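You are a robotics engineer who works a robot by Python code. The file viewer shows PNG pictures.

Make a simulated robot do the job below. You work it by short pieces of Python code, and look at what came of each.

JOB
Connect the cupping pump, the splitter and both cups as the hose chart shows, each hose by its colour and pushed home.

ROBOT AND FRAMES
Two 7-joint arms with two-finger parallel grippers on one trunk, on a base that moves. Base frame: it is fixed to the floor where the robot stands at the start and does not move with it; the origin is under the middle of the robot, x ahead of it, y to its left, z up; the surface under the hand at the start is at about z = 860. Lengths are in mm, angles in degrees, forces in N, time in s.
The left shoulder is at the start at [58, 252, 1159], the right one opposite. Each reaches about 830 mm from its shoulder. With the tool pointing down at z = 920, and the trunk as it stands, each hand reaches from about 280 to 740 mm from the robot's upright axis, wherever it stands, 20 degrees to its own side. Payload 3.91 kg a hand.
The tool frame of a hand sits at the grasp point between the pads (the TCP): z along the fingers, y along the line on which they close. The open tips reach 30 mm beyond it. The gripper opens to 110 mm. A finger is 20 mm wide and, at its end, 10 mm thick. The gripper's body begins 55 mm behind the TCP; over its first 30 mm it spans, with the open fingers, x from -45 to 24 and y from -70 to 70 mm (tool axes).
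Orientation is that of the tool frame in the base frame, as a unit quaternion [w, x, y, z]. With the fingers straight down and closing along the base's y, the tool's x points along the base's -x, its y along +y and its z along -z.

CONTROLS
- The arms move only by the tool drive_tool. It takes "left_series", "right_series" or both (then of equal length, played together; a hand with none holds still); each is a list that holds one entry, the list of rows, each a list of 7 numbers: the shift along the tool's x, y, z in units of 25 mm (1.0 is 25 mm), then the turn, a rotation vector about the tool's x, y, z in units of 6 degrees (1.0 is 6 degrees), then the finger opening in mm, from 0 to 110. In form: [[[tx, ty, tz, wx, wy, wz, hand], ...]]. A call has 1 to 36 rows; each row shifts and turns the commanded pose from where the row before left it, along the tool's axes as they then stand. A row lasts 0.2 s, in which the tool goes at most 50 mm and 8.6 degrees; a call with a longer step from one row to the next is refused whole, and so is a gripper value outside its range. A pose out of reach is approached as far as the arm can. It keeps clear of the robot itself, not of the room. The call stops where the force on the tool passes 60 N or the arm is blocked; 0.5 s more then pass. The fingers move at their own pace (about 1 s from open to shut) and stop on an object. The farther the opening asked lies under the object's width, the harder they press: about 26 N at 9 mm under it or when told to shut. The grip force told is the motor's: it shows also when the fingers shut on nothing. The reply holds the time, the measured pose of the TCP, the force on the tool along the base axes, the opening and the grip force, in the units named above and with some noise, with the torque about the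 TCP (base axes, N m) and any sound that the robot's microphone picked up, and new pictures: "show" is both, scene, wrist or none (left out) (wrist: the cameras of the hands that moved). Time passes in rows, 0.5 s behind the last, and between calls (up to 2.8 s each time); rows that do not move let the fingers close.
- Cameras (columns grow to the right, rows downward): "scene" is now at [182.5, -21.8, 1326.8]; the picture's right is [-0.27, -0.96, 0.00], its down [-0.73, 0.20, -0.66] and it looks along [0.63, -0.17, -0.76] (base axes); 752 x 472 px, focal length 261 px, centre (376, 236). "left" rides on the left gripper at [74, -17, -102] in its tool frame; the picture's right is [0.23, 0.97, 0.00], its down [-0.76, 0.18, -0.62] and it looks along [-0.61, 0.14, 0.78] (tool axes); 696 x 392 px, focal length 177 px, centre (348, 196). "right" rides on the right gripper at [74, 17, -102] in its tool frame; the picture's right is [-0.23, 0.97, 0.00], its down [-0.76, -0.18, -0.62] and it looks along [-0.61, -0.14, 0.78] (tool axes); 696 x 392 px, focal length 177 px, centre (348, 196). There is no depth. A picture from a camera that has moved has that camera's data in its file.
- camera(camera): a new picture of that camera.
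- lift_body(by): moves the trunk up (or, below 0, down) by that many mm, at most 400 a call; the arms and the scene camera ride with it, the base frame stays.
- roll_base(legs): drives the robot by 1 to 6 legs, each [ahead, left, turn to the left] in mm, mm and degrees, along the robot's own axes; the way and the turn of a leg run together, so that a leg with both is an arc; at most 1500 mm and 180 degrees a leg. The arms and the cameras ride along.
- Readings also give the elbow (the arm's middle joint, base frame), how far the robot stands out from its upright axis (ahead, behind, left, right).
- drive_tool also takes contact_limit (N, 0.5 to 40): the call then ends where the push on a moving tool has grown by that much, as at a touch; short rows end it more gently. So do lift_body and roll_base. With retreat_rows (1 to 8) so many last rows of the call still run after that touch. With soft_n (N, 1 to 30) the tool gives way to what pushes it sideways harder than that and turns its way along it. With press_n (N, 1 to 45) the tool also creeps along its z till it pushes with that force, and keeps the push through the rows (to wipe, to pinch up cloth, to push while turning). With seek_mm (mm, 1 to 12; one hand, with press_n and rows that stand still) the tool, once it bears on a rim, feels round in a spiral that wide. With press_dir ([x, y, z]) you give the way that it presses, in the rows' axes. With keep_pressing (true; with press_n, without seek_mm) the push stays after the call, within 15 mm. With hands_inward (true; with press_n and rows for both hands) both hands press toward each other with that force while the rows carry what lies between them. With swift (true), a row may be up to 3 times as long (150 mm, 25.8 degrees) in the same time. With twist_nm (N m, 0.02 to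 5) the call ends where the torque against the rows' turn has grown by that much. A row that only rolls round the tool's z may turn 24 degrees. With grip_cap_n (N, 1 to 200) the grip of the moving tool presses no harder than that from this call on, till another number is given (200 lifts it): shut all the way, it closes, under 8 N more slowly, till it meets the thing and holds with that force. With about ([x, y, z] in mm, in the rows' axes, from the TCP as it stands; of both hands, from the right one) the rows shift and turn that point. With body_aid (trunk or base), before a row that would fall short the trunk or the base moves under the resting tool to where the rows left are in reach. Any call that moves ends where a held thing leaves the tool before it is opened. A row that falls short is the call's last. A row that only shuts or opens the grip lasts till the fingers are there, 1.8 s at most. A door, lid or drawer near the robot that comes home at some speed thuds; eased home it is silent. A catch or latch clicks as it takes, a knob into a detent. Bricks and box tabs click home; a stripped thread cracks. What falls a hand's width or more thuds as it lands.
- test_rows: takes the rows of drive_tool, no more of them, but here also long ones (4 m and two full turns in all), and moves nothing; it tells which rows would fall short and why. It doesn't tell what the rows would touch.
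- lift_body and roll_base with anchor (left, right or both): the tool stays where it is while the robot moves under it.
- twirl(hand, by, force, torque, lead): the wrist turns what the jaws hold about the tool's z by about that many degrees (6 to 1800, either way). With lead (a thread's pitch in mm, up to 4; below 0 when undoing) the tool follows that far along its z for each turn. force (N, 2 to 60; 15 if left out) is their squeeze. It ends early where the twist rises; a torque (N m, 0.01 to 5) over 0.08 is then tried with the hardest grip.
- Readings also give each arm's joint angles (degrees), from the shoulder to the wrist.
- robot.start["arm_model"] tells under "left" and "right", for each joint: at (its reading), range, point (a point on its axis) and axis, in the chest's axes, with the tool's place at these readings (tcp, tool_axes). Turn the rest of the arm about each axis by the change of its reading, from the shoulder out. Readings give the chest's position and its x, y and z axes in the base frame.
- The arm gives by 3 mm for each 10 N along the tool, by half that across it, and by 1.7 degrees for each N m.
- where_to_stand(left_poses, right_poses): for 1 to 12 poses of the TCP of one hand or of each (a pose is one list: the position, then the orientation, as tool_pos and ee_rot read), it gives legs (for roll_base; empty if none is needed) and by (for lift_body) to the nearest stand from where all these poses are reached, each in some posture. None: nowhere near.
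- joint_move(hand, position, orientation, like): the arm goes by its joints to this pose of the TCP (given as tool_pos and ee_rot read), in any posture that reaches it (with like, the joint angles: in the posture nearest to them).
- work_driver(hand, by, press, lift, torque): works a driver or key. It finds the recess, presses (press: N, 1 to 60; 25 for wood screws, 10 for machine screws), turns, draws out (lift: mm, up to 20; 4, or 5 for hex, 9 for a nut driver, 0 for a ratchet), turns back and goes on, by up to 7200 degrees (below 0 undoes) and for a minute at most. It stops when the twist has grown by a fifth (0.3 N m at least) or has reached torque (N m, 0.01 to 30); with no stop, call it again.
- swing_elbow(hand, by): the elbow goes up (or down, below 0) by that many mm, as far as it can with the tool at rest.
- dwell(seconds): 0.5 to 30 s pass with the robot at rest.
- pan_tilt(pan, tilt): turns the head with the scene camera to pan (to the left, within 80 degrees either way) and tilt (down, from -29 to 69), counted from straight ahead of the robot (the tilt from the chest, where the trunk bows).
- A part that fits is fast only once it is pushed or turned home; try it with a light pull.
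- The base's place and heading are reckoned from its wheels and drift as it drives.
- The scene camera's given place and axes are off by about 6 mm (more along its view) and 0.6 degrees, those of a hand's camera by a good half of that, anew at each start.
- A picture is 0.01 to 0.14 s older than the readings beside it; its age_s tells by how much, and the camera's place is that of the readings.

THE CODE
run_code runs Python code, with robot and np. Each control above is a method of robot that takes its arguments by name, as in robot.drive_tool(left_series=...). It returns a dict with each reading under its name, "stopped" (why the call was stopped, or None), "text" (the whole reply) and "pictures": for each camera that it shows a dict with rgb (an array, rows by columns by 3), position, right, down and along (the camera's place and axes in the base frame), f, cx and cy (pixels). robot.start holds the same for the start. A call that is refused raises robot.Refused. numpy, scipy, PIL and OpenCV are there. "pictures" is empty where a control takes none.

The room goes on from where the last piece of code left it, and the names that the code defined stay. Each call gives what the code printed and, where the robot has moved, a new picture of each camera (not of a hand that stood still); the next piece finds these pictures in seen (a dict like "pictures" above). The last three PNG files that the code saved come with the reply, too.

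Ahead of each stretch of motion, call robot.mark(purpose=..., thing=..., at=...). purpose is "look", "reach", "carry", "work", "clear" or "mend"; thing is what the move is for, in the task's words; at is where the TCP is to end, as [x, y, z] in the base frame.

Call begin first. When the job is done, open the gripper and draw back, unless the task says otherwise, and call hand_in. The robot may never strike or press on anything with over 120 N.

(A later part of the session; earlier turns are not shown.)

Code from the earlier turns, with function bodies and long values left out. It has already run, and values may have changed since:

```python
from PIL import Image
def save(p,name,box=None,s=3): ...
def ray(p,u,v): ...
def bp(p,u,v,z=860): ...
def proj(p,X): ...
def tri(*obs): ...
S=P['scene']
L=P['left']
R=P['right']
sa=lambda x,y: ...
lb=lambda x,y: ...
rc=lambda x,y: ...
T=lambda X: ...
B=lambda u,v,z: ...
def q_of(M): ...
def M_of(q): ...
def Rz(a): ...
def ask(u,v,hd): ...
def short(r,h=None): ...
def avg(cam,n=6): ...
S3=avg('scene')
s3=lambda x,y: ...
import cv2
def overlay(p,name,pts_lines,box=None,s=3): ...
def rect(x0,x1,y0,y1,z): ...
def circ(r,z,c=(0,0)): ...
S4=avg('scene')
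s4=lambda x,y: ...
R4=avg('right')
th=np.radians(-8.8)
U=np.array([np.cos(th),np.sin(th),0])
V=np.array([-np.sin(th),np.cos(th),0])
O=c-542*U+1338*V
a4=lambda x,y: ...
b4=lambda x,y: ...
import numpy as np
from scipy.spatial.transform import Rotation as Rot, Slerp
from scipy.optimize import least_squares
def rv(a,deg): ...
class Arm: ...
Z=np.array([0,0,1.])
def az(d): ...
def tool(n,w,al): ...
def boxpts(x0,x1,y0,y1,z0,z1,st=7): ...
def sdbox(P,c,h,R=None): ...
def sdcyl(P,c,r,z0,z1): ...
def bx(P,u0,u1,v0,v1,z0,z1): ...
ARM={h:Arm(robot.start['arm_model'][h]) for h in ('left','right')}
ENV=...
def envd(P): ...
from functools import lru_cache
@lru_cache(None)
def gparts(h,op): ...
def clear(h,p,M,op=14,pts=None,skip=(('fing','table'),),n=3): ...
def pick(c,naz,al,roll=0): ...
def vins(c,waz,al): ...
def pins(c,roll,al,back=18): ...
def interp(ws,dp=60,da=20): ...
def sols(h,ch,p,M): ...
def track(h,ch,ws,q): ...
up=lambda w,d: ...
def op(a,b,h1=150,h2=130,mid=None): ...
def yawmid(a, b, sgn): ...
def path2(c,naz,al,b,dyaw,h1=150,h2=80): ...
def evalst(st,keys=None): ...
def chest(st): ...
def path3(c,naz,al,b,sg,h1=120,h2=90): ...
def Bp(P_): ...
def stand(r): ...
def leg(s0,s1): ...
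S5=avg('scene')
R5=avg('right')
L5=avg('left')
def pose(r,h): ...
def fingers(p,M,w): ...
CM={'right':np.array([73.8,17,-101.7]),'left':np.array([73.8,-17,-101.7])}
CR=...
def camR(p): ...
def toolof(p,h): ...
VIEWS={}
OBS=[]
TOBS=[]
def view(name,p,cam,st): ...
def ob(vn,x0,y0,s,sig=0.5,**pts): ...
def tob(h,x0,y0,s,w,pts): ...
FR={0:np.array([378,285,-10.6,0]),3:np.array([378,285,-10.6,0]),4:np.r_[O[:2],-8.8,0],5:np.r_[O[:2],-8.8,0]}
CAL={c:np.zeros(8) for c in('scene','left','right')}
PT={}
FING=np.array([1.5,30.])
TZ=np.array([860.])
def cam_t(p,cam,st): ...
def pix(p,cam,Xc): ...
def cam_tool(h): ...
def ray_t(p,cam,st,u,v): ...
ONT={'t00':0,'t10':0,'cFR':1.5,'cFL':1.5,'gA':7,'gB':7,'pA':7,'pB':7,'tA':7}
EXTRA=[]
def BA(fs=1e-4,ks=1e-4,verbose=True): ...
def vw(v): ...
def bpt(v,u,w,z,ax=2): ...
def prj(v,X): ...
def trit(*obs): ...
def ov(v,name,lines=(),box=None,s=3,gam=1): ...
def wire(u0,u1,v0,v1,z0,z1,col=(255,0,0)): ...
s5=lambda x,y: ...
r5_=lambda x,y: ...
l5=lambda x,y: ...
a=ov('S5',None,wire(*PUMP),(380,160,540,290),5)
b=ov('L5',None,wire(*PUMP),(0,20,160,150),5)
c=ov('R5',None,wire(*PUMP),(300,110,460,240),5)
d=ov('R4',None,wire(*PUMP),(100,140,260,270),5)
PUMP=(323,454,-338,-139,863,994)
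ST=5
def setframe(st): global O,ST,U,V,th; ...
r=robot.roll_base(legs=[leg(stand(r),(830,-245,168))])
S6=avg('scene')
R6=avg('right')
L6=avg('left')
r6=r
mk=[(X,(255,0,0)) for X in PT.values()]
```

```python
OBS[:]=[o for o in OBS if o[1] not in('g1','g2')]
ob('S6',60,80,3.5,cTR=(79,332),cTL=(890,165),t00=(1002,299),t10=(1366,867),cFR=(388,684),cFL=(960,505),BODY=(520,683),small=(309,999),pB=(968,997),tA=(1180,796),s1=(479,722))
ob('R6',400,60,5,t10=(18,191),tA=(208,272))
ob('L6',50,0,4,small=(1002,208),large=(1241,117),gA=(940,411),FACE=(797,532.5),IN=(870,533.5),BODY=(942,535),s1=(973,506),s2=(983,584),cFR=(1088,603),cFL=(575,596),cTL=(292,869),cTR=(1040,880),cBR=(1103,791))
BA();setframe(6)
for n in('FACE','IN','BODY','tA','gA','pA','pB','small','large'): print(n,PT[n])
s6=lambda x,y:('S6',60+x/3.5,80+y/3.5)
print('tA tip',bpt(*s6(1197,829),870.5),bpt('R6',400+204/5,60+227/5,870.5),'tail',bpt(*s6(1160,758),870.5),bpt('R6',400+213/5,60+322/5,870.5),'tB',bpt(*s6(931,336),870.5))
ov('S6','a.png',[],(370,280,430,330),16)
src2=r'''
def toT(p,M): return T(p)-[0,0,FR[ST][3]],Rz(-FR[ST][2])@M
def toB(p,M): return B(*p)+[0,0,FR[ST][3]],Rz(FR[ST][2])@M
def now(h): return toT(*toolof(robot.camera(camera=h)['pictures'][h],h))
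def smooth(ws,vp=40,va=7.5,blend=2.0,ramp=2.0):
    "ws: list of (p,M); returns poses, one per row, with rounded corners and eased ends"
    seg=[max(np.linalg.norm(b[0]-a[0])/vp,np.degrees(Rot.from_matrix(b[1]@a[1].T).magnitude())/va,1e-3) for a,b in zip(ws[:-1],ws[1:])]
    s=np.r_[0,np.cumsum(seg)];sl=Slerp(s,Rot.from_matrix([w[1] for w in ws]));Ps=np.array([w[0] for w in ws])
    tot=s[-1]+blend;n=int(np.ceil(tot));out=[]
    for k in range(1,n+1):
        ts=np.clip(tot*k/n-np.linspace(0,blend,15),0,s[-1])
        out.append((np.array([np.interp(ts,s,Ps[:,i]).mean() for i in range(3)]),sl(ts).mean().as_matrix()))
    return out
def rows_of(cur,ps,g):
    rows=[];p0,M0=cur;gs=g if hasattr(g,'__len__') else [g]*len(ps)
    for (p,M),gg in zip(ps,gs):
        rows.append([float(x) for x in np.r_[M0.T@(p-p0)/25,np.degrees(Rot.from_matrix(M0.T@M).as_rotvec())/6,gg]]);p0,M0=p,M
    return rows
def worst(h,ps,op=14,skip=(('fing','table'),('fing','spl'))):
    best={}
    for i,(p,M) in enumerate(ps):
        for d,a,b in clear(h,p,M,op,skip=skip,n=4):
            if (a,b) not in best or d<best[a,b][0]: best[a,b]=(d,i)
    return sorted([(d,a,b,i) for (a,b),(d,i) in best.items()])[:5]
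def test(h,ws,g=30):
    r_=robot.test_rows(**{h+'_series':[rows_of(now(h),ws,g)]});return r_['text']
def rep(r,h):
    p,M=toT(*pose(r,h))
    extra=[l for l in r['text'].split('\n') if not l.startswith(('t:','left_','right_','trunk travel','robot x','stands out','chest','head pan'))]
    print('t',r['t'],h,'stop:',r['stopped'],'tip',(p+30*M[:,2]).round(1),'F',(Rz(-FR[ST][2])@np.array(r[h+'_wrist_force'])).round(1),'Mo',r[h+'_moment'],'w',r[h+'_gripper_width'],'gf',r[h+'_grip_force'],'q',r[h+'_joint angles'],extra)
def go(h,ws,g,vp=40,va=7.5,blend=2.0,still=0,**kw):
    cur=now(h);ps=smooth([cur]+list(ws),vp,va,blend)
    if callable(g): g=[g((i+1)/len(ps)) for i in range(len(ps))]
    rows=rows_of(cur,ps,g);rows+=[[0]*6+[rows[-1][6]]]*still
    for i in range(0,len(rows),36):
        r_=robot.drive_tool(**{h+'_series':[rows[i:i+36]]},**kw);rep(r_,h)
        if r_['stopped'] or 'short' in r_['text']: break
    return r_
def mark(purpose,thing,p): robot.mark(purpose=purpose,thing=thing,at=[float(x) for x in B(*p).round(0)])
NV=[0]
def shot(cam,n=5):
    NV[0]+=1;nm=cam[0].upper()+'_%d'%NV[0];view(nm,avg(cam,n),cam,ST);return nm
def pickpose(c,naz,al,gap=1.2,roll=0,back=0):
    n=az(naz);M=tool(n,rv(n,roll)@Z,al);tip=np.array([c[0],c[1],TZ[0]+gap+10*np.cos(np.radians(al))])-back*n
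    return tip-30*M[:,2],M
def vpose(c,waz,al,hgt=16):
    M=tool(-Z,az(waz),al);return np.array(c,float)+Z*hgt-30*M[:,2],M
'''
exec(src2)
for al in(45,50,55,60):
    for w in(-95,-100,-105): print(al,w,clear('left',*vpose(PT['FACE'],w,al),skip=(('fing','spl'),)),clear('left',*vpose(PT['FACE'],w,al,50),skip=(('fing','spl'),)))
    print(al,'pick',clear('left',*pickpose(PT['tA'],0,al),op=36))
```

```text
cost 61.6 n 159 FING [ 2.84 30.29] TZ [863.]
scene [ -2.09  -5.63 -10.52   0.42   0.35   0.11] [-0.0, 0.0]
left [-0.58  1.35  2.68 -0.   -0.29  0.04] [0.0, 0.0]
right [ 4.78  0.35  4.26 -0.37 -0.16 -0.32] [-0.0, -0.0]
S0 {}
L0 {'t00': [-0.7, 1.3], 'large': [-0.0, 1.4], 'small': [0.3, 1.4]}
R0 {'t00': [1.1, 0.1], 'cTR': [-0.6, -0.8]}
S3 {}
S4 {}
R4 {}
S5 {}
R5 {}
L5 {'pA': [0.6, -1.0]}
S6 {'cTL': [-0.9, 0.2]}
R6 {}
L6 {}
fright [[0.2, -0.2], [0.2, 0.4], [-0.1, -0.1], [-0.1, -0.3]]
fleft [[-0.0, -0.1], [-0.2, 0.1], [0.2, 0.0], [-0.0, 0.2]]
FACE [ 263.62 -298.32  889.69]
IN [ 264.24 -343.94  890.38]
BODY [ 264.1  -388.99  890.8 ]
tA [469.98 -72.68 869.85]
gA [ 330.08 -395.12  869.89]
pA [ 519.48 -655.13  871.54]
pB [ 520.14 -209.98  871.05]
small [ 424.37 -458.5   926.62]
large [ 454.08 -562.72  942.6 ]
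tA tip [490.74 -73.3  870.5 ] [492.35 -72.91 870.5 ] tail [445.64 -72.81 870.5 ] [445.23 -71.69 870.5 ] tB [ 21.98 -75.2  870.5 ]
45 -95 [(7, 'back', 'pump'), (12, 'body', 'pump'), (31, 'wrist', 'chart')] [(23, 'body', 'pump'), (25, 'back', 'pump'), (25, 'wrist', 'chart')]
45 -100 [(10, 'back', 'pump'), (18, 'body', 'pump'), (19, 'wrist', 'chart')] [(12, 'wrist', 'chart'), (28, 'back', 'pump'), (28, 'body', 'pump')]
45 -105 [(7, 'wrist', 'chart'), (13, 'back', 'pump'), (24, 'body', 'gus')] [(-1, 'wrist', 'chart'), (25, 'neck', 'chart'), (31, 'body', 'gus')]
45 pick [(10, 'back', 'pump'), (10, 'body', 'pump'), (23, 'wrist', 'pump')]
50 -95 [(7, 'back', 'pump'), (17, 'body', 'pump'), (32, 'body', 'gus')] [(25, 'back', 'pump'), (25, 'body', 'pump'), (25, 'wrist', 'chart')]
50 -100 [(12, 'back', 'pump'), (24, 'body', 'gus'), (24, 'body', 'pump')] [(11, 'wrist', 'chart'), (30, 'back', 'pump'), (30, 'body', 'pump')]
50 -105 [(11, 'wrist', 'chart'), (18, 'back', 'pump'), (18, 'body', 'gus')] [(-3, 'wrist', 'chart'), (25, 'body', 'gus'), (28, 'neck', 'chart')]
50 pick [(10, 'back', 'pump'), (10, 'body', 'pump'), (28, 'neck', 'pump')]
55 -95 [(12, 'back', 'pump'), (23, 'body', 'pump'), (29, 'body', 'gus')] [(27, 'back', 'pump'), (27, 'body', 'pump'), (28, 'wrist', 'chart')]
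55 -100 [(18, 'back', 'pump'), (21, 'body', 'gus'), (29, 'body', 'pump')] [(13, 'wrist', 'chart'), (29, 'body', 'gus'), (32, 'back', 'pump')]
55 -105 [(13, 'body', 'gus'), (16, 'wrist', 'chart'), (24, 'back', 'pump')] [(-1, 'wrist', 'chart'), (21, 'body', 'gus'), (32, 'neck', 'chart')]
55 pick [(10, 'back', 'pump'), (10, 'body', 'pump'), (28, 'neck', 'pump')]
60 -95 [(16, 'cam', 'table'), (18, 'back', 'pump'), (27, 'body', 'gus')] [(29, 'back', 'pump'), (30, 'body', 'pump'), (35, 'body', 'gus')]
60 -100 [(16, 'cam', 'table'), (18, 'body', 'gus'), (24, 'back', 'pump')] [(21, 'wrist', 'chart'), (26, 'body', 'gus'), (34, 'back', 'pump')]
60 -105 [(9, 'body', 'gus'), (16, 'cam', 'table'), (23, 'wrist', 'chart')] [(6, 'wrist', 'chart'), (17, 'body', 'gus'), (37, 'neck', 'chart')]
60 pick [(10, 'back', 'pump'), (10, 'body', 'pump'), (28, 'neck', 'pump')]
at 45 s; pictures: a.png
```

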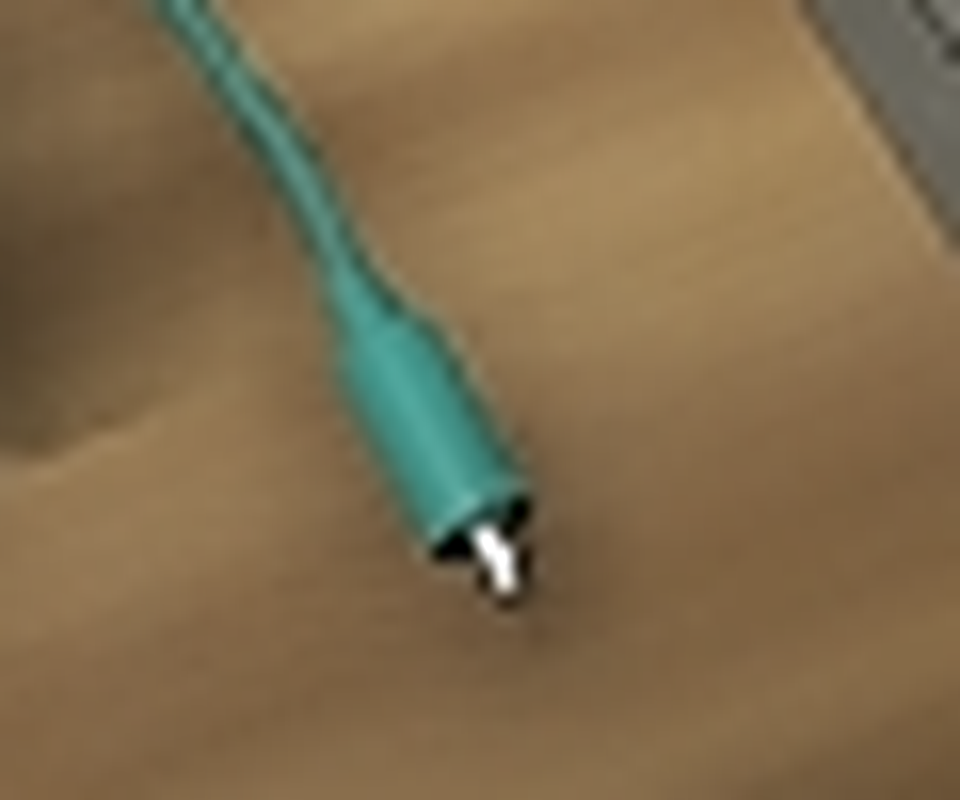

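```python
PUMP=(321.5,452.5,-341,-142,863,994)
ENV.update(pump=PUMP,spl=(235,283,-412,-276,863,890),chart=(37,170,-474,-114,1093),small=tuple(PT['small']),large=tuple(PT['large']),tz=863)
AL=55
a=pickpose(PT['tA'],-0.5,AL);pre=up(a,(-25,0,60));hi=up(a,(-40,0,210))
b=vpose(PT['FACE'],-98,AL)
cur=now('left');print(cur)
lift=up(a,(15,0,290))
def blendM(M0,M1,dyaw,t_):
    w=Rot.from_matrix(Rz(-dyaw)@M1@M0.T).as_rotvec();return Rz(dyaw*t_)@Rot.from_rotvec(w*t_).as_matrix()@M0
print(test('left',[hi,pre,a]))
print(test('left',[hi,pre,a,lift,(np.array([340,-200,1130.]),blendM(a[1],b[1],-98,.5)),up(b,(25,0,140)),up(b,50),b]))
def chest_now(r):
    return T(r['chest position']),Rz(-FR[ST][2])@np.array(r['chest axes']).T
ch=chest_now(r6)
for q in sols('left',ch,*hi):
    m,qs=track('left',ch,[hi,pre,a,lift,up(b,(25,0,140)),b],q);print(q.round(),m,qs[5].round(),qs[-1].round())
m,qs=track('left',ch,[cur,hi,pre,a],r6['left_joint angles']);print(m,np.array(qs).round())
```

```text
(array([ 347.99, -546.78, 1233.56]), array([[ 0.98, -0.21, -0.  ],
       [-0.21, -0.98,  0.  ],
       [-0.  , -0.  , -1.  ]]))
left hand would fall short: row 1, 2, 3 (row 1: joint 2 at its end (1 is at the shoulder); short by 244.0 mm and 18.0 degrees; another posture of the arm reaches the last pose; with body_aid the robot looks for a place from which the rows are in reach)
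left hand would fall short: row 1, 2, 3, 4, 5, 6 (row 1: joint 2 at its end (1 is at the shoulder); short by 244.0 mm and 18.0 degrees; another posture of the arm reaches the last pose; with body_aid the robot looks for a place from which the rows are in reach)
[ 121.   -7.  -80.   55.  125. -109.   83.] 6.730941298022017 [101.  -4. -89.  66. 111. -92.  81.] [ 71.  46. -46.  90. 108. -68. -62.]
[ 128.   -6.  -93.   55.  -43.  103. -102.] -151.2320428101035 [ 106.   -4.  -97.   66.  -61.   87. -102.] [  77.   55.  -38.  114.  -83.   75. -172.]
-32.36599878446742 [[  12.  127.   33.   99.  129.  -98.   28.]
 [   3.  130.   42.  101.  132.  -98.   37.]
 [  -7.  134.   52.  102.  134.  -98.   46.]
 [ -16.  138.   62.  100.  135.  -98.   55.]
 [ -25.  144.   70.   98.  136.  -98.   62.]
 [ -49.  147.  100.   94.  125. -109.   80.]]
at 45 s; pictures: scene
```

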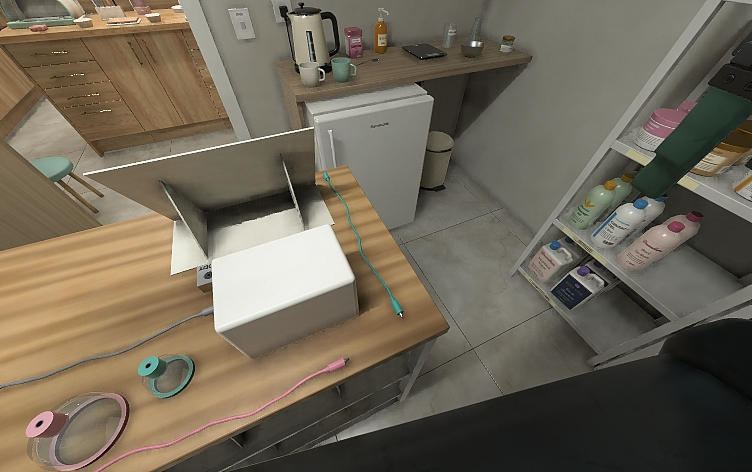

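```python
def jpath(h,ch,q0,q1,op=110,n=12):
    for t_ in np.linspace(0,1,n):
        q=np.array(q0)*(1-t_)+np.array(q1)*t_;p,M,pts,_=ARM[h].fk(q);p=ch[0]+ch[1]@p;M=ch[1]@M;pts=ch[0]+pts@ch[1].T
        print(round(t_,2),'tcp',p.round(),'z',M[:,2],'elb',pts[3].round(),'wr',pts[5].round(),clear(h,p,M,op,pts,n=1))
hi=up(a,(-20,0,200))
q1=[q for q in sols('left',ch,*hi) if q[5]<0][0];print(q1)
jpath('left',ch,r6['left_joint angles'],q1)
print(now('right')[0],T(r6['right_elbow']))
```

```text
[ 118.79   -5.14  -78.58   61.74  124.26 -106.13   87.44]
0.0 tcp [ 350. -545. 1233.] z [-0. -0. -1.] elb [ 604. -714. 1375.] wr [ 350. -545. 1423.] [(211, 'fing', 'chart')]
0.09 tcp [ 350. -615. 1217.] z [-0.02  0.21 -0.98] elb [ 629. -764. 1321.] wr [ 353. -654. 1403.] [(210, 'fing', 'chart')]
0.18 tcp [ 348. -657. 1178.] z [-0.02  0.41 -0.91] elb [ 638. -796. 1255.] wr [ 351. -736. 1351.] [(158, 'fore', 'orange')]
0.27 tcp [ 338. -665. 1127.] z [ 0.01  0.6  -0.8 ] elb [ 628. -807. 1185.] wr [ 335. -779. 1279.] [(121, 'fore', 'orange')]
0.36 tcp [ 319. -637. 1077.] z [ 0.09  0.73 -0.67] elb [ 599. -796. 1120.] wr [ 303. -777. 1204.] [(123, 'fore', 'orange')]
0.45 tcp [ 297. -576. 1041.] z [ 0.2   0.81 -0.55] elb [ 556. -765. 1071.] wr [ 259. -730. 1145.] [(101, 'fing', 'chart')]
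0.55 tcp [ 281. -490. 1025.] z [ 0.35  0.82 -0.46] elb [ 506. -716. 1042.] wr [ 213. -645. 1111.] [(48, 'fing', 'chart')]
0.64 tcp [ 278. -392. 1029.] z [ 0.51  0.75 -0.42] elb [ 456. -654. 1037.] wr [ 181. -534. 1109.] [(4, 'neck', 'chart')]
0.73 tcp [ 295. -293. 1047.] z [ 0.64  0.61 -0.46] elb [ 416. -582. 1055.] wr [ 172. -410. 1134.] [(-12, 'wrist', 'chart')]
0.82 tcp [ 330. -203. 1070.] z [ 0.72  0.43 -0.55] elb [ 392. -506. 1091.] wr [ 194. -284. 1174.] [(28, 'fing', 'pump')]
0.91 tcp [ 379. -128. 1087.] z [ 0.7   0.22 -0.68] elb [ 390. -431. 1138.] wr [ 247. -169. 1217.] [(52, 'fing', 'pump')]
1.0 tcp [ 433.  -73. 1094.] z [ 0.57 -0.   -0.82] elb [ 411. -362. 1188.] wr [ 324.  -72. 1250.] [(70, 'fing', 'pump')]
[ 605.01  117.22 1231.51] [ 856.12  282.35 1346.2 ]
at 45 s; pictures: none, as the robot has not moved
```

```python
def jclear(h,ch,q0,q1,op=110,n=12):
    out=[];ps=[]
    for t_ in np.linspace(0,1,n):
        q=np.array(q0)*(1-t_)+np.array(q1)*t_;p,M,pts,_=ARM[h].fk(q);p=ch[0]+ch[1]@p;M=ch[1]@M;pts=ch[0]+pts@ch[1].T
        out+=clear(h,p,M,op,pts,n=1);ps.append(p)
    ps=np.array(ps);return min(out),round(np.linalg.norm(np.diff(ps,axis=0),axis=1).sum()),round(np.linalg.norm(ps[-1]-ps[0])),round(ps[:,2].min())
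for tg in [(430,-450,1200),(450,-350,1190),(460,-250,1180),(470,-300,1150),(450,-350,1230),(470,-200,1200)]:
    M=tool(az(-5),Z,72)
    for j1 in (85,110):
        q,e,_=ARM['left'].ik(ch[1].T@(np.array(tg)-ch[0]),ch[1].T@M,[j1,40,-(j1-45),100,130,-95,60])
        print(tg,q.round(),round(e,1),jclear('left',ch,r6['left_joint angles'],q))
```

```text
(430, -450, 1200) [ 147.   57.  -90.  111.  135. -115.   72.] 0.4 ((153, 'fing', 'large'), 370, 129, 1148)
(430, -450, 1200) [ 147.   57.  -90.  111.  135. -115.   72.] 0.5 ((153, 'fing', 'large'), 370, 128, 1148)
(450, -350, 1190) [ 128.   40.  -67.  110.  132. -115.   93.] 0.1 ((143, 'fing', 'large'), 438, 223, 1139)
(450, -350, 1190) [ 131.   40.  -71.  110.  133. -113.   91.] 0.1 ((144, 'fing', 'large'), 438, 223, 1140)
(460, -250, 1180) [ 122.   21.  -62.  103.  124. -115.  102.] 0.1 ((119, 'fing', 'pump'), 567, 319, 1114)
(460, -250, 1180) [ 131.   25.  -75.  103.  130. -107.   96.] 0.3 ((123, 'fing', 'pump'), 558, 319, 1124)
(470, -300, 1150) [ 116.   30.  -60.  114.  125. -115.  104.] 0.0 ((114, 'fing', 'large'), 496, 285, 1109)
(470, -300, 1150) [ 128.   34.  -74.  114.  129. -105.   96.] 0.2 ((117, 'fing', 'pump'), 491, 285, 1118)
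(450, -350, 1230) [ 138.   39.  -74.  105.  137. -115.   90.] 0.5 ((161, 'fing', 'large'), 443, 219, 1159)
(450, -350, 1230) [ 138.   39.  -74.  105.  137. -115.   90.] 0.0 ((161, 'fing', 'large'), 443, 219, 1159)
(470, -200, 1200) [ 125.   12.  -63.   95.  124. -115.  104.] 0.2 ((107, 'fore', 'large'), 641, 367, 1117)
(470, -200, 1200) [ 134.   16.  -75.   95.  130. -107.   97.] 0.0 ((124, 'fing', 'pump'), 629, 367, 1129)
at 45 s; pictures: none, as the robot has not moved
```

```python
def jmove(h,w,like):
    p,M=toB(*w);r_=robot.joint_move(hand=h,position=[float(x) for x in p],orientation=q_of(M),like=[float(x) for x in like]);rep(r_,h);return r_
via=(np.array([462,-240,1165.]),tool(az(-4),Z,73))
q,e,_=ARM['left'].ik(ch[1].T@(via[0]-ch[0]),ch[1].T@via[1],[128,24,-77,103,129,-103,95]);print(q,e,jclear('left',ch,r6['left_joint angles'],q))
mark("reach","teal hose's plug",a[0])
r=jmove('left',via,q)
pre=up(a,(0,0,55));hi=up(a,(0,0,190))
tx=test('left',[hi,pre,a,lift,(np.array([340,-200,1130.]),blendM(a[1],b[1],-98,.5)),up(b,(25,0,140)),up(b,50),b]);print(tx)
print(worst('left',smooth([now('left'),hi,pre]),36))
if 'short' not in test('left',[hi,pre,a]) and not r['stopped']:
    r=go('left',[hi,pre],30,vp=32,still=1)
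    v1=shot('left');ov(v1,'a.png',[(PT['tA'],(255,0,0))],(230,60,470,260),6)
```

```text
[ 131.22   23.95  -76.54  103.81  127.78 -103.98   96.78] 0.002569395562066648 ((110, 'fing', 'pump'), 570, 332, 1117)
t 49.9 left stop: None tip [ 470.1 -240.6 1136.7] F [ 0.2 -0.6  0. ] Mo [0.01, -0.01, -0.01] w 109.9 gf 0.1 q [130.8, 23.9, -76.0, 103.9, 127.6, -104.4, 97.3] []
every row is in reach
[(14, 'back', 'pump', 9), (14, 'body', 'pump', 9), (36, 'fing', 'pump', 8), (46, 'neck', 'pump', 10)]
t 53.0 left stop: None tip [473.1 -72.2 922.9] F [-0.1 -0.5  0.1] Mo [0.01, 0.01, 0.0] w 30.5 gf 0.2 q [107.9, -2.8, -90.5, 69.9, 118.3, -91.3, 83.6] ["left joints allow a turn about the tool's z of: [260.0, -110.0]"]
at 53 s; pictures: scene, left, a.png
```

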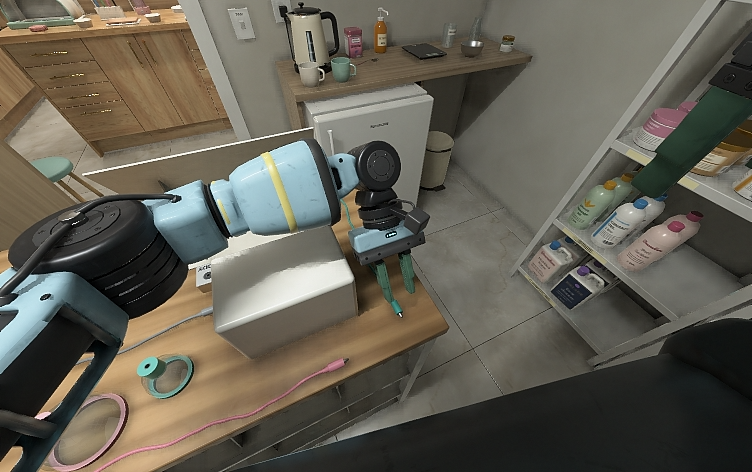

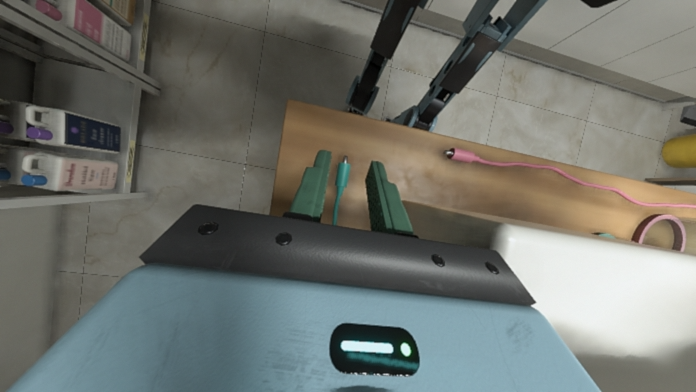

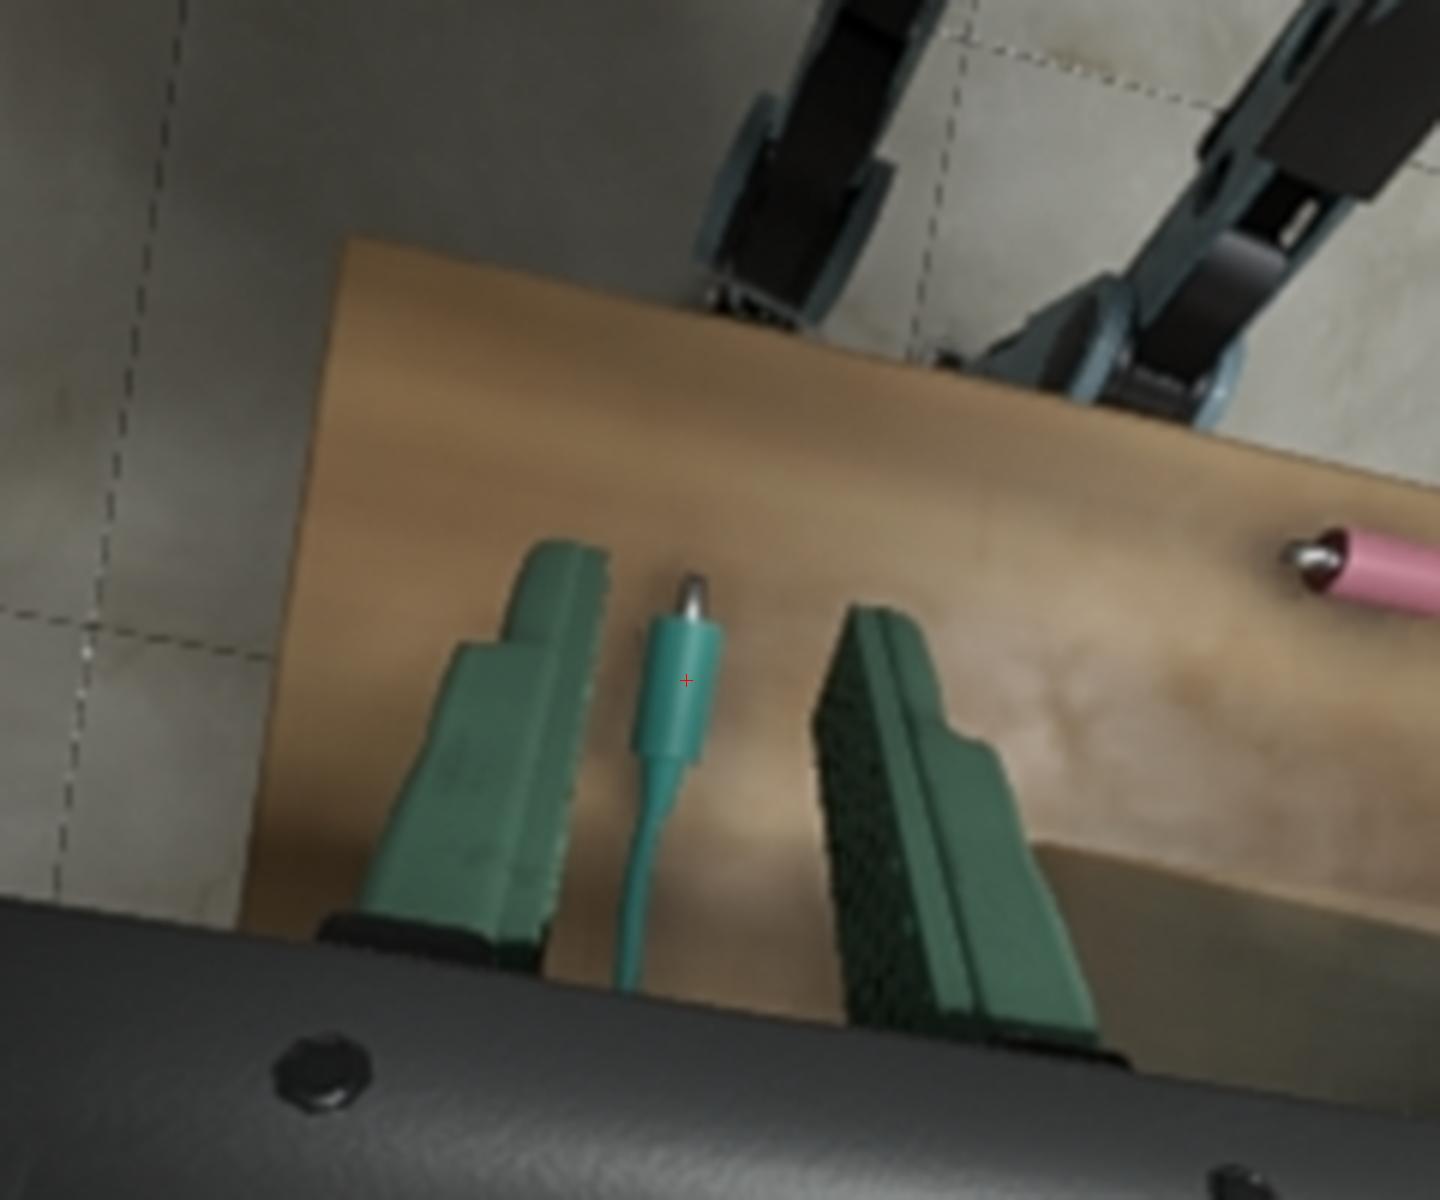

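```python
c=now('left');print('tip now',c[0]+30*c[1][:,2],'target',pre[0]+30*pre[1][:,2],np.degrees(Rot.from_matrix(c[1]@pre[1].T).as_rotvec()))
tob('left',230,60,6,30.5,{(1,-1):(611,550),(1,1):(853,601),(-1,1):(811,716)})
ob(v1,230,60,6,t10=(346,236),tA=(678,688))
BA(verbose=False);setframe(6)
f=lambda x,y,z=870:bpt(v1,230+x/6,60+y/6,z)
print('front',f(688,620),'back',f(668,757),'tip',f(696,575),'sides',f(642,683),f(714,694),'noz',f(680,598),f(708,602),PT['tA'],PT['FACE'])
vs=shot('scene')
def fing_t(p,M,w): return fingers(p,M,w+2*FING[0])
ov(vs,'a.png',fing_t(*c,30.5)+[(c[0]+rect(-23,24,-56,56,z)@c[1].T,(255,0,0)) for z in(-55,-95)]+wire(*PUMP,(0,0,255)),(280,120,480,340),6)
```

```text
tip now [472.2  -71.08 923.15] target [469.98 -72.68 924.94] [ 0.31  0.34 -0.17]
cost 69.4 n 169 FING [ 1.2  29.86] TZ [859.27]
scene [-2.2  -5.41 -7.07  0.41  0.34  0.09] [-0.0, 0.0]
left [-0.57  0.96  6.18 -0.04 -0.27  0.02] [0.0, 0.0]
right [ 4.6  -0.19  7.88 -0.43 -0.15 -0.34] [-0.0, -0.0]
front [483.   -72.95 870.  ] back [457.44 -73.63 870.  ] tip [491.36 -72.99 870.  ] sides [470.07 -66.54 870.  ] [470.47 -80.09 870.  ] noz [486.68 -70.8  870.  ] [486.94 -76.04 870.  ] [470.35 -73.55 866.24] [ 263.07 -299.34  886.05]
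at 53 s; pictures: a.png
```

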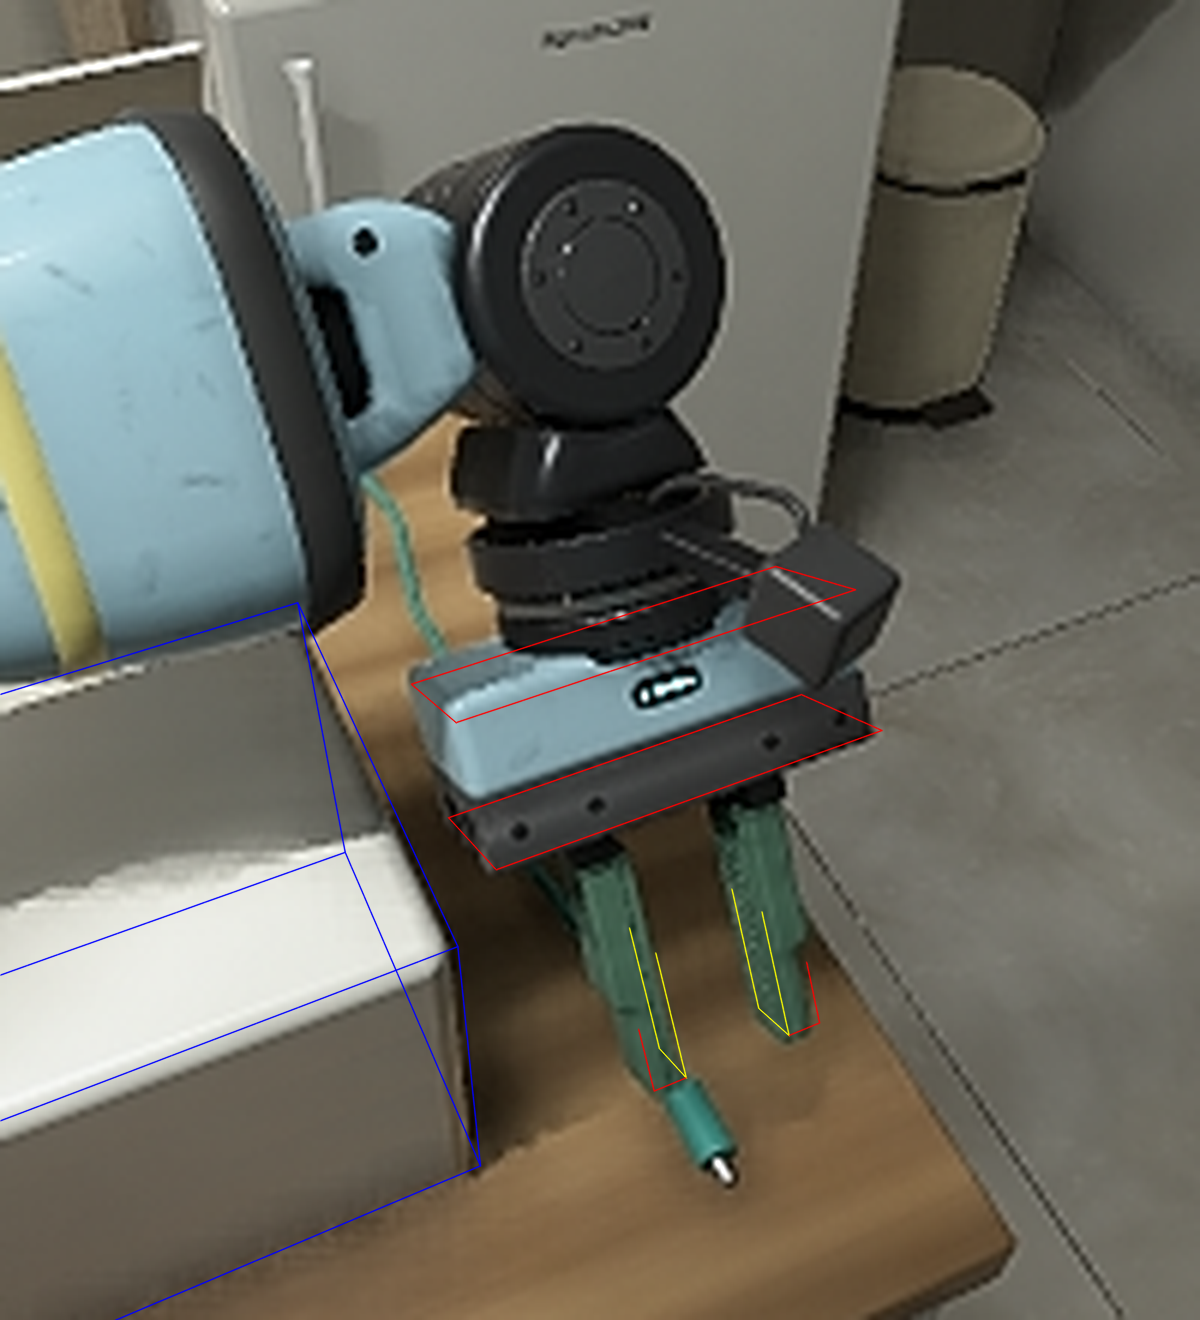

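```python
PUMP=(321,452.5,-342,-143,860,990)
ENV.update(pump=PUMP,spl=(235,283,-413,-277,860,887),chart=(37,170,-475,-115,1090),small=tuple(PT['small']),large=tuple(PT['large']),tz=860)
ch=chest_now(r)
def fkT(h,q,ch):
    p,M,pts,ax=ARM[h].fk(q);return ch[0]+ch[1]@p,ch[1]@M,ch[0]+pts@ch[1].T,ax@ch[1].T
p,M,pts,ax=fkT('left',r['left_joint angles'],ch);pts+=c[0]-p
print('fk err',p-c[0],'elbow',pts[3],T(r['left_elbow']),'p5',pts[4],'wrist',pts[5],'ax5',ax[4])
def ring(c_,n,r_):
    e1=np.cross(n,[.3,.2,.9]);e1/=np.linalg.norm(e1);e2=np.cross(n,e1);a_=np.linspace(0,2*np.pi,40)[:,None];return c_+r_*(np.cos(a_)*e1+np.sin(a_)*e2)
d=(pts[4]-pts[5]);d/=np.linalg.norm(d)
ln=[(ring(pts[5]+d*s_,d,r_),(255,0,0)) for s_,r_ in((65,60),(110,58),(160,42),(210,40))]+[(ring(pts[5]+ax[5]*s_,ax[5],32),(0,255,0)) for s_ in(-32,32)]+[(ring(pts[3]+ax[3]*s_,ax[3],58),(0,255,0)) for s_ in(-40,40)]
ov(vs,'a.png',ln,(0,110,460,380),3.5)
```

```text
fk err [ 4.46 -2.94  0.06] elbow [ 403.98 -372.63 1120.38] [ 410.96 -375.36 1122.2 ] p5 [ 365.48 -277.65 1112.87] wrist [ 346.83  -69.71 1103.93] ax5 [ 0.09 -1.    0.04]
at 53 s; pictures: a.png
```

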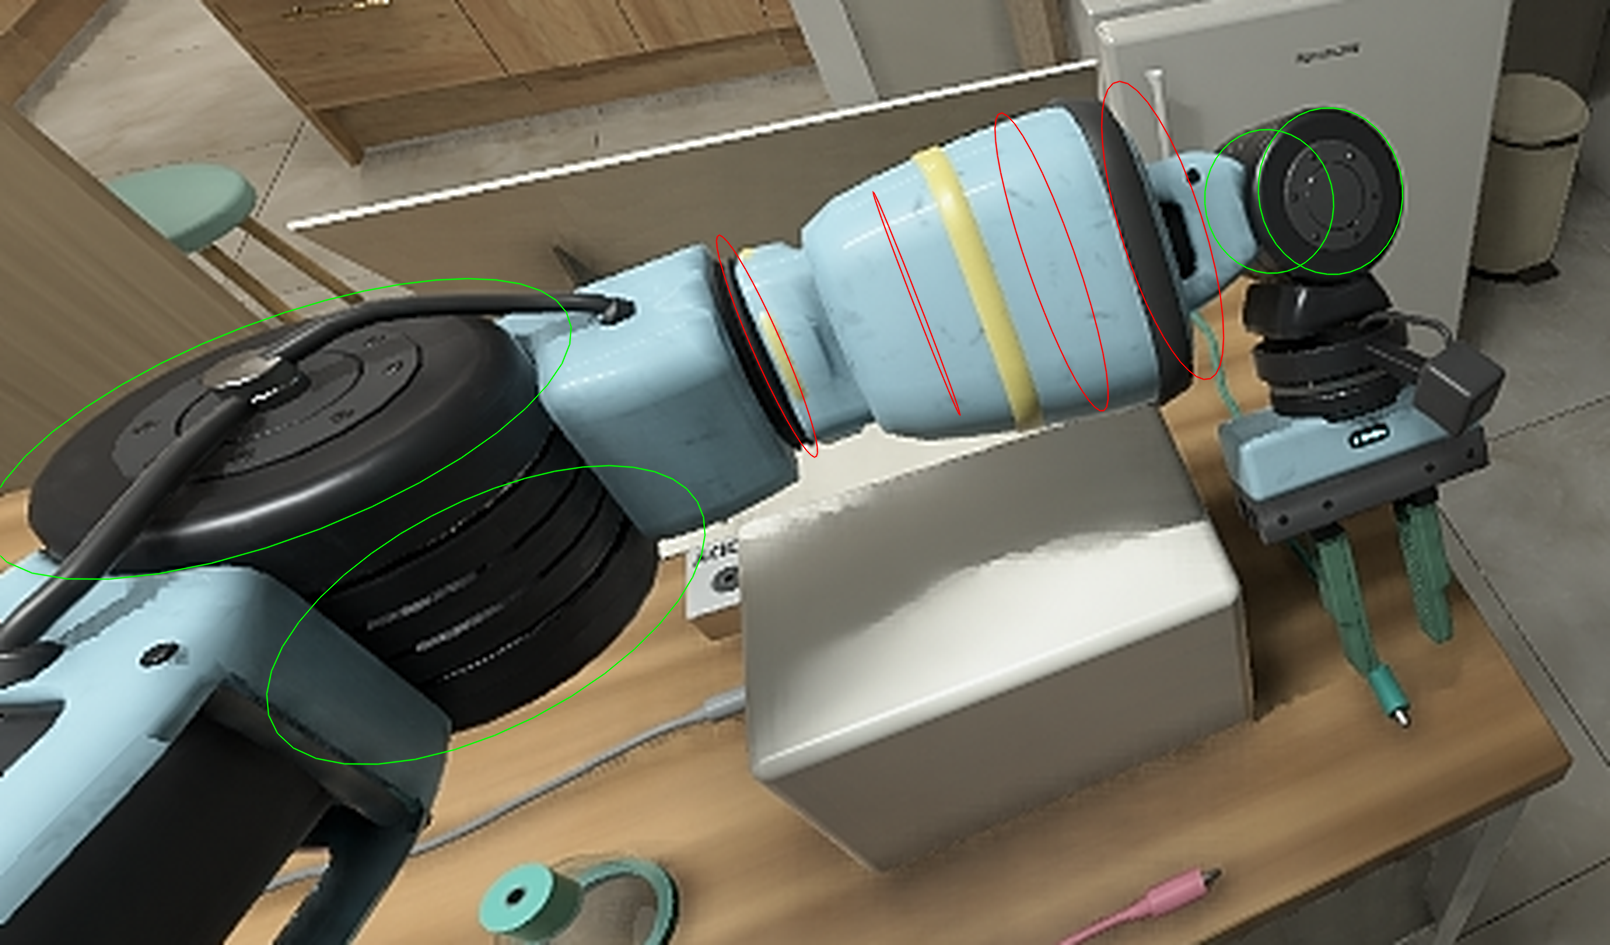

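```python
@lru_cache(None)
def gparts(h,op):
    s=1 if h=='right' else -1;o=op/2+1
    return {'body':(boxpts(-23,24,-56,56,-95,-55),0),'back':(boxpts(-45,-23,-56,56,-95,-55),0),
      'fing':(np.vstack([boxpts(-10,10,a*o,a*(o+10),8,30,5) for a in(1,-1)]+[boxpts(-11,11,a*o,a*(o+15),-55,8) for a in(1,-1)]),0),
      'cam':(np.array([[80,19*s,-108.]]),25),'neck':(np.array([[0,0,z] for z in(-110,-130,-150.)]),36),'wrist':(np.array([[0,0,-190.]]),46)}
def clear(h,p,M,op=14,pts=None,skip=(('fing','table'),),n=3):
    out=[]
    parts={k:(p+P_@M.T,r_) for k,(P_,r_) in gparts(h,int(op)).items()}
    if pts is not None:
        d=pts[4]-pts[5];d=d/np.linalg.norm(d)
        parts['fore']=(np.vstack([ring(pts[5]+d*s_,d,r_) for s_,r_ in((65,58),(80,61),(100,61),(120,58),(140,55),(160,50),(185,42),(210,42),(240,50))]),0)
        parts['elbow']=(pts[3:4],68)
    for k,(P_,r_) in parts.items():
        for e,d in envd(P_).items():
            if (k,e) not in skip: out.append((round(float(d.min()-r_)),k,e))
    return sorted(out)[:n]
def worst2(h,ws,r,op=14,skip=(('fing','table'),('fing','spl')),**kw):
    ch=chest_now(r);q=np.array(r[h+'_joint angles']);best={};ps=smooth([now(h)]+list(ws),**kw)
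    for i,(p,M) in enumerate(ps):
        q,e,pts=ARM[h].ik(ch[1].T@(p-ch[0]),ch[1].T@M,q);pts=ch[0]+pts@ch[1].T
        for d,a,b in clear(h,p,M,op,pts,skip=skip,n=5):
            if (a,b) not in best or d<best[a,b][0]: best[a,b]=(d,i)
    return len(ps),sorted([(d,a,b,i) for (a,b),(d,i) in best.items()])[:5],q.round().tolist()
f=lambda x,y,z=866.2:bpt(v1,230+x/6,60+y/6,z)
fr,bk,tp=f(688,620),f(668,757),f(696,575);print(fr,bk,tp)
AL=59
a=pickpose((fr+bk)/2,1.0,AL,gap=1.2,back=0)
print(worst2('left',[up(a,20),a],r,30))
r=go('left',[up(a,25),up(a,5)],26,vp=14,still=1)
c=now('left');print('tip now',c[0]+30*c[1][:,2],'target',a[0]+30*a[1][:,2],np.degrees(Rot.from_matrix(c[1]@a[1].T).as_rotvec()),T(r['left_elbow']))
v2=shot('left');ov(v2,'a.png',[(x,(255,0,0)) for x in(fr,bk,tp)]+fing_t(*c,r['left_gripper_width']),(290,110,420,240),8)
```

```text
[483.46 -73.26 866.2 ] [457.4  -73.95 866.2 ] [491.98 -73.3  866.2 ]
(4, [(12, 'back', 'pump', 2), (12, 'body', 'pump', 2), (14, 'fore', 'pump', 3), (32, 'neck', 'pump', 2), (37, 'fing', 'pump', 3)], [104.0, -3.0, -95.0, 69.0, 113.0, -86.0, 83.0])
t 54.5 left stop: None tip [471.8 -75.1 872.2] F [ 0.1 -0.6  0.1] Mo [-0.02, 0.02, 0.0] w 26.6 gf 0.0 q [104.2, -2.5, -93.4, 70.1, 112.7, -86.8, 83.5] ["left joints allow a turn about the tool's z of: [250.0, -110.0]"]
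tip now [470.01 -73.79 871.28] target [470.43 -73.6  865.63] [-0.26 -0.46 -0.23] [ 408.35 -378.54 1097.4 ]
at 55 s; pictures: scene, left, a.png
```

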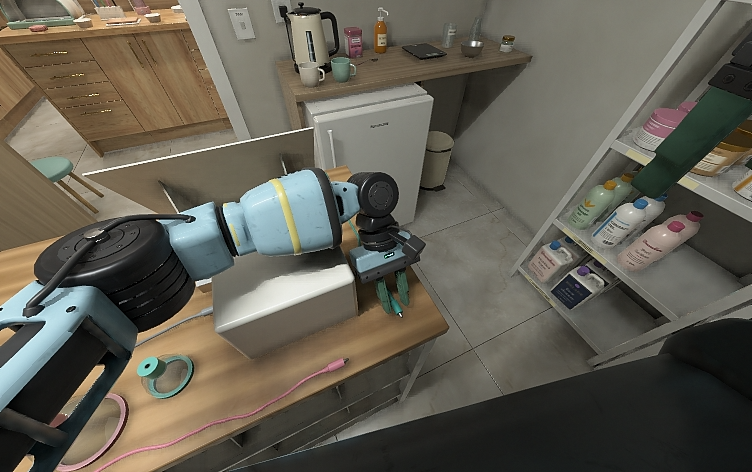

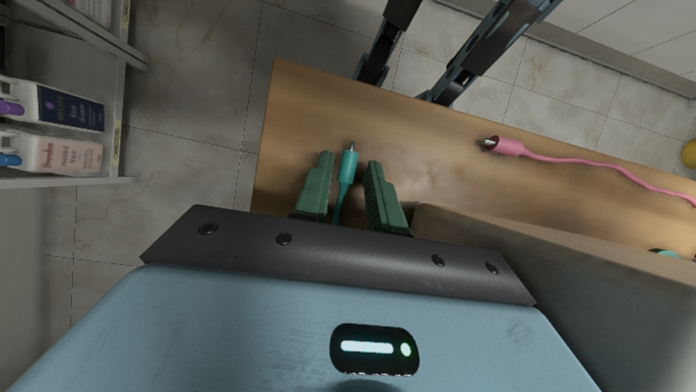

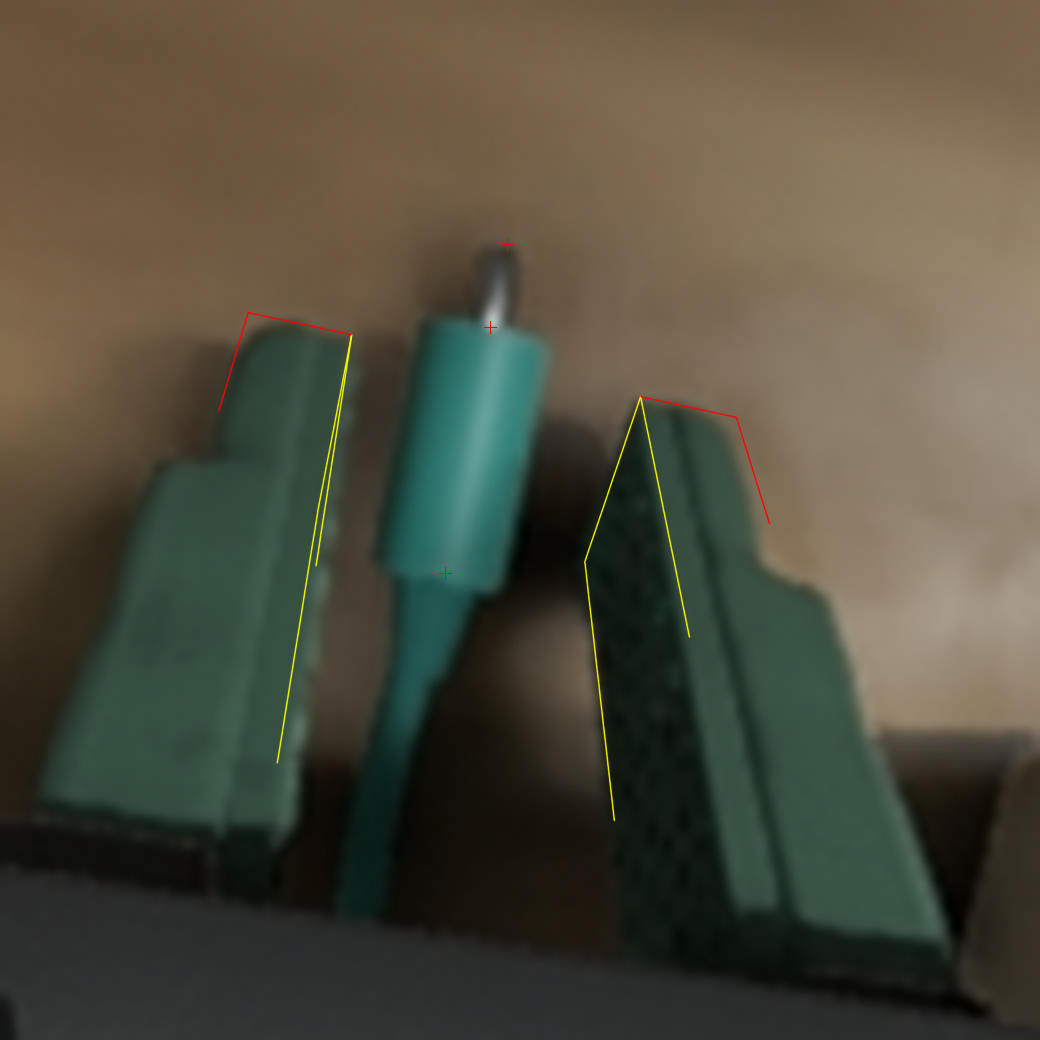

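```python
def rel(h,ds,g,**kw):
    "rows from shifts given in the table frame"
    M=now(h)[1];gs=g if hasattr(g,'__len__') else [g]*len(ds)
    rows=[[float(x) for x in M.T@np.array(d,float)/25]+[0,0,0,float(gg)] for d,gg in zip(ds,gs)]
    r_=robot.drive_tool(**{h+'_series':[rows]},**kw);rep(r_,h);return r_
def tipnow(h): c=now(h);return c[0]+30*c[1][:,2]
r=rel('left',[(0,0.1,-2),(0,0.1,-1.5)]+[(0,0.05,-0.8)]*6,26,contact_limit=3)
print(tipnow('left'))
```

```text
t 56.8 left stop: stopped in row 8 (left hand): the force on the tool changed by as much as was asked; the commanded pose now lies on the row's line, as far along as the tool got tip [471.3 -75.3 866.1] F [-0.5 -0.7  0. ] Mo [0.0, -0.01, 0.02] w 26.6 gf 0.2 q [103.5, -2.7, -93.6, 69.6, 112.1, -86.5, 83.2] ["left joints allow a turn about the tool's z of: [250.0, -110.0]", "stopped in row 8 (left hand): the force on the tool changed by as much as was asked; the commanded pose now lies on the row's line, as far along as the tool got"]
[471.1  -72.98 865.36]
at 57 s; pictures: scene, left
```

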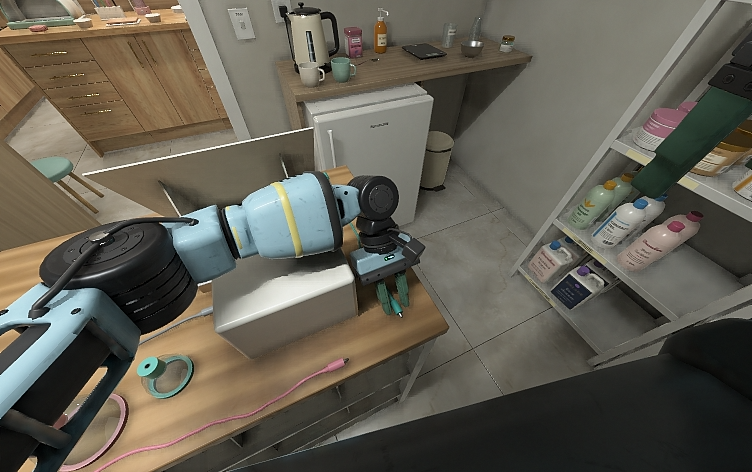

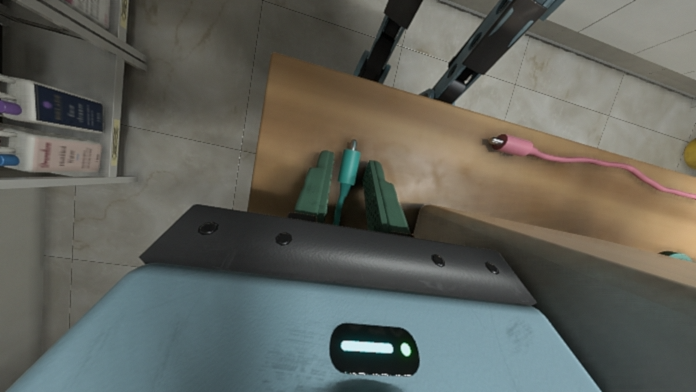

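```python
EXTRA.append(lambda:(TZ[0]-860)/0.3)
r=rel('left',[(0,0,0)],0)
v3=shot('left');c=now('left');print(tipnow('left'));ov(v3,'a.png',fing_t(*c,r['left_gripper_width']),(290,110,420,240),8)
```

```text
t 57.4 left stop: None tip [470.2 -75.  865. ] F [0.1 0.5 0. ] Mo [0.0, -0.02, -0.03] w 12.4 gf 26.0 q [103.5, -2.5, -93.6, 69.8, 112.1, -86.5, 83.2] ["left joints allow a turn about the tool's z of: [250.0, -110.0]"]
[470.97 -74.68 865.33]
at 57 s; pictures: scene, left, a.png
```

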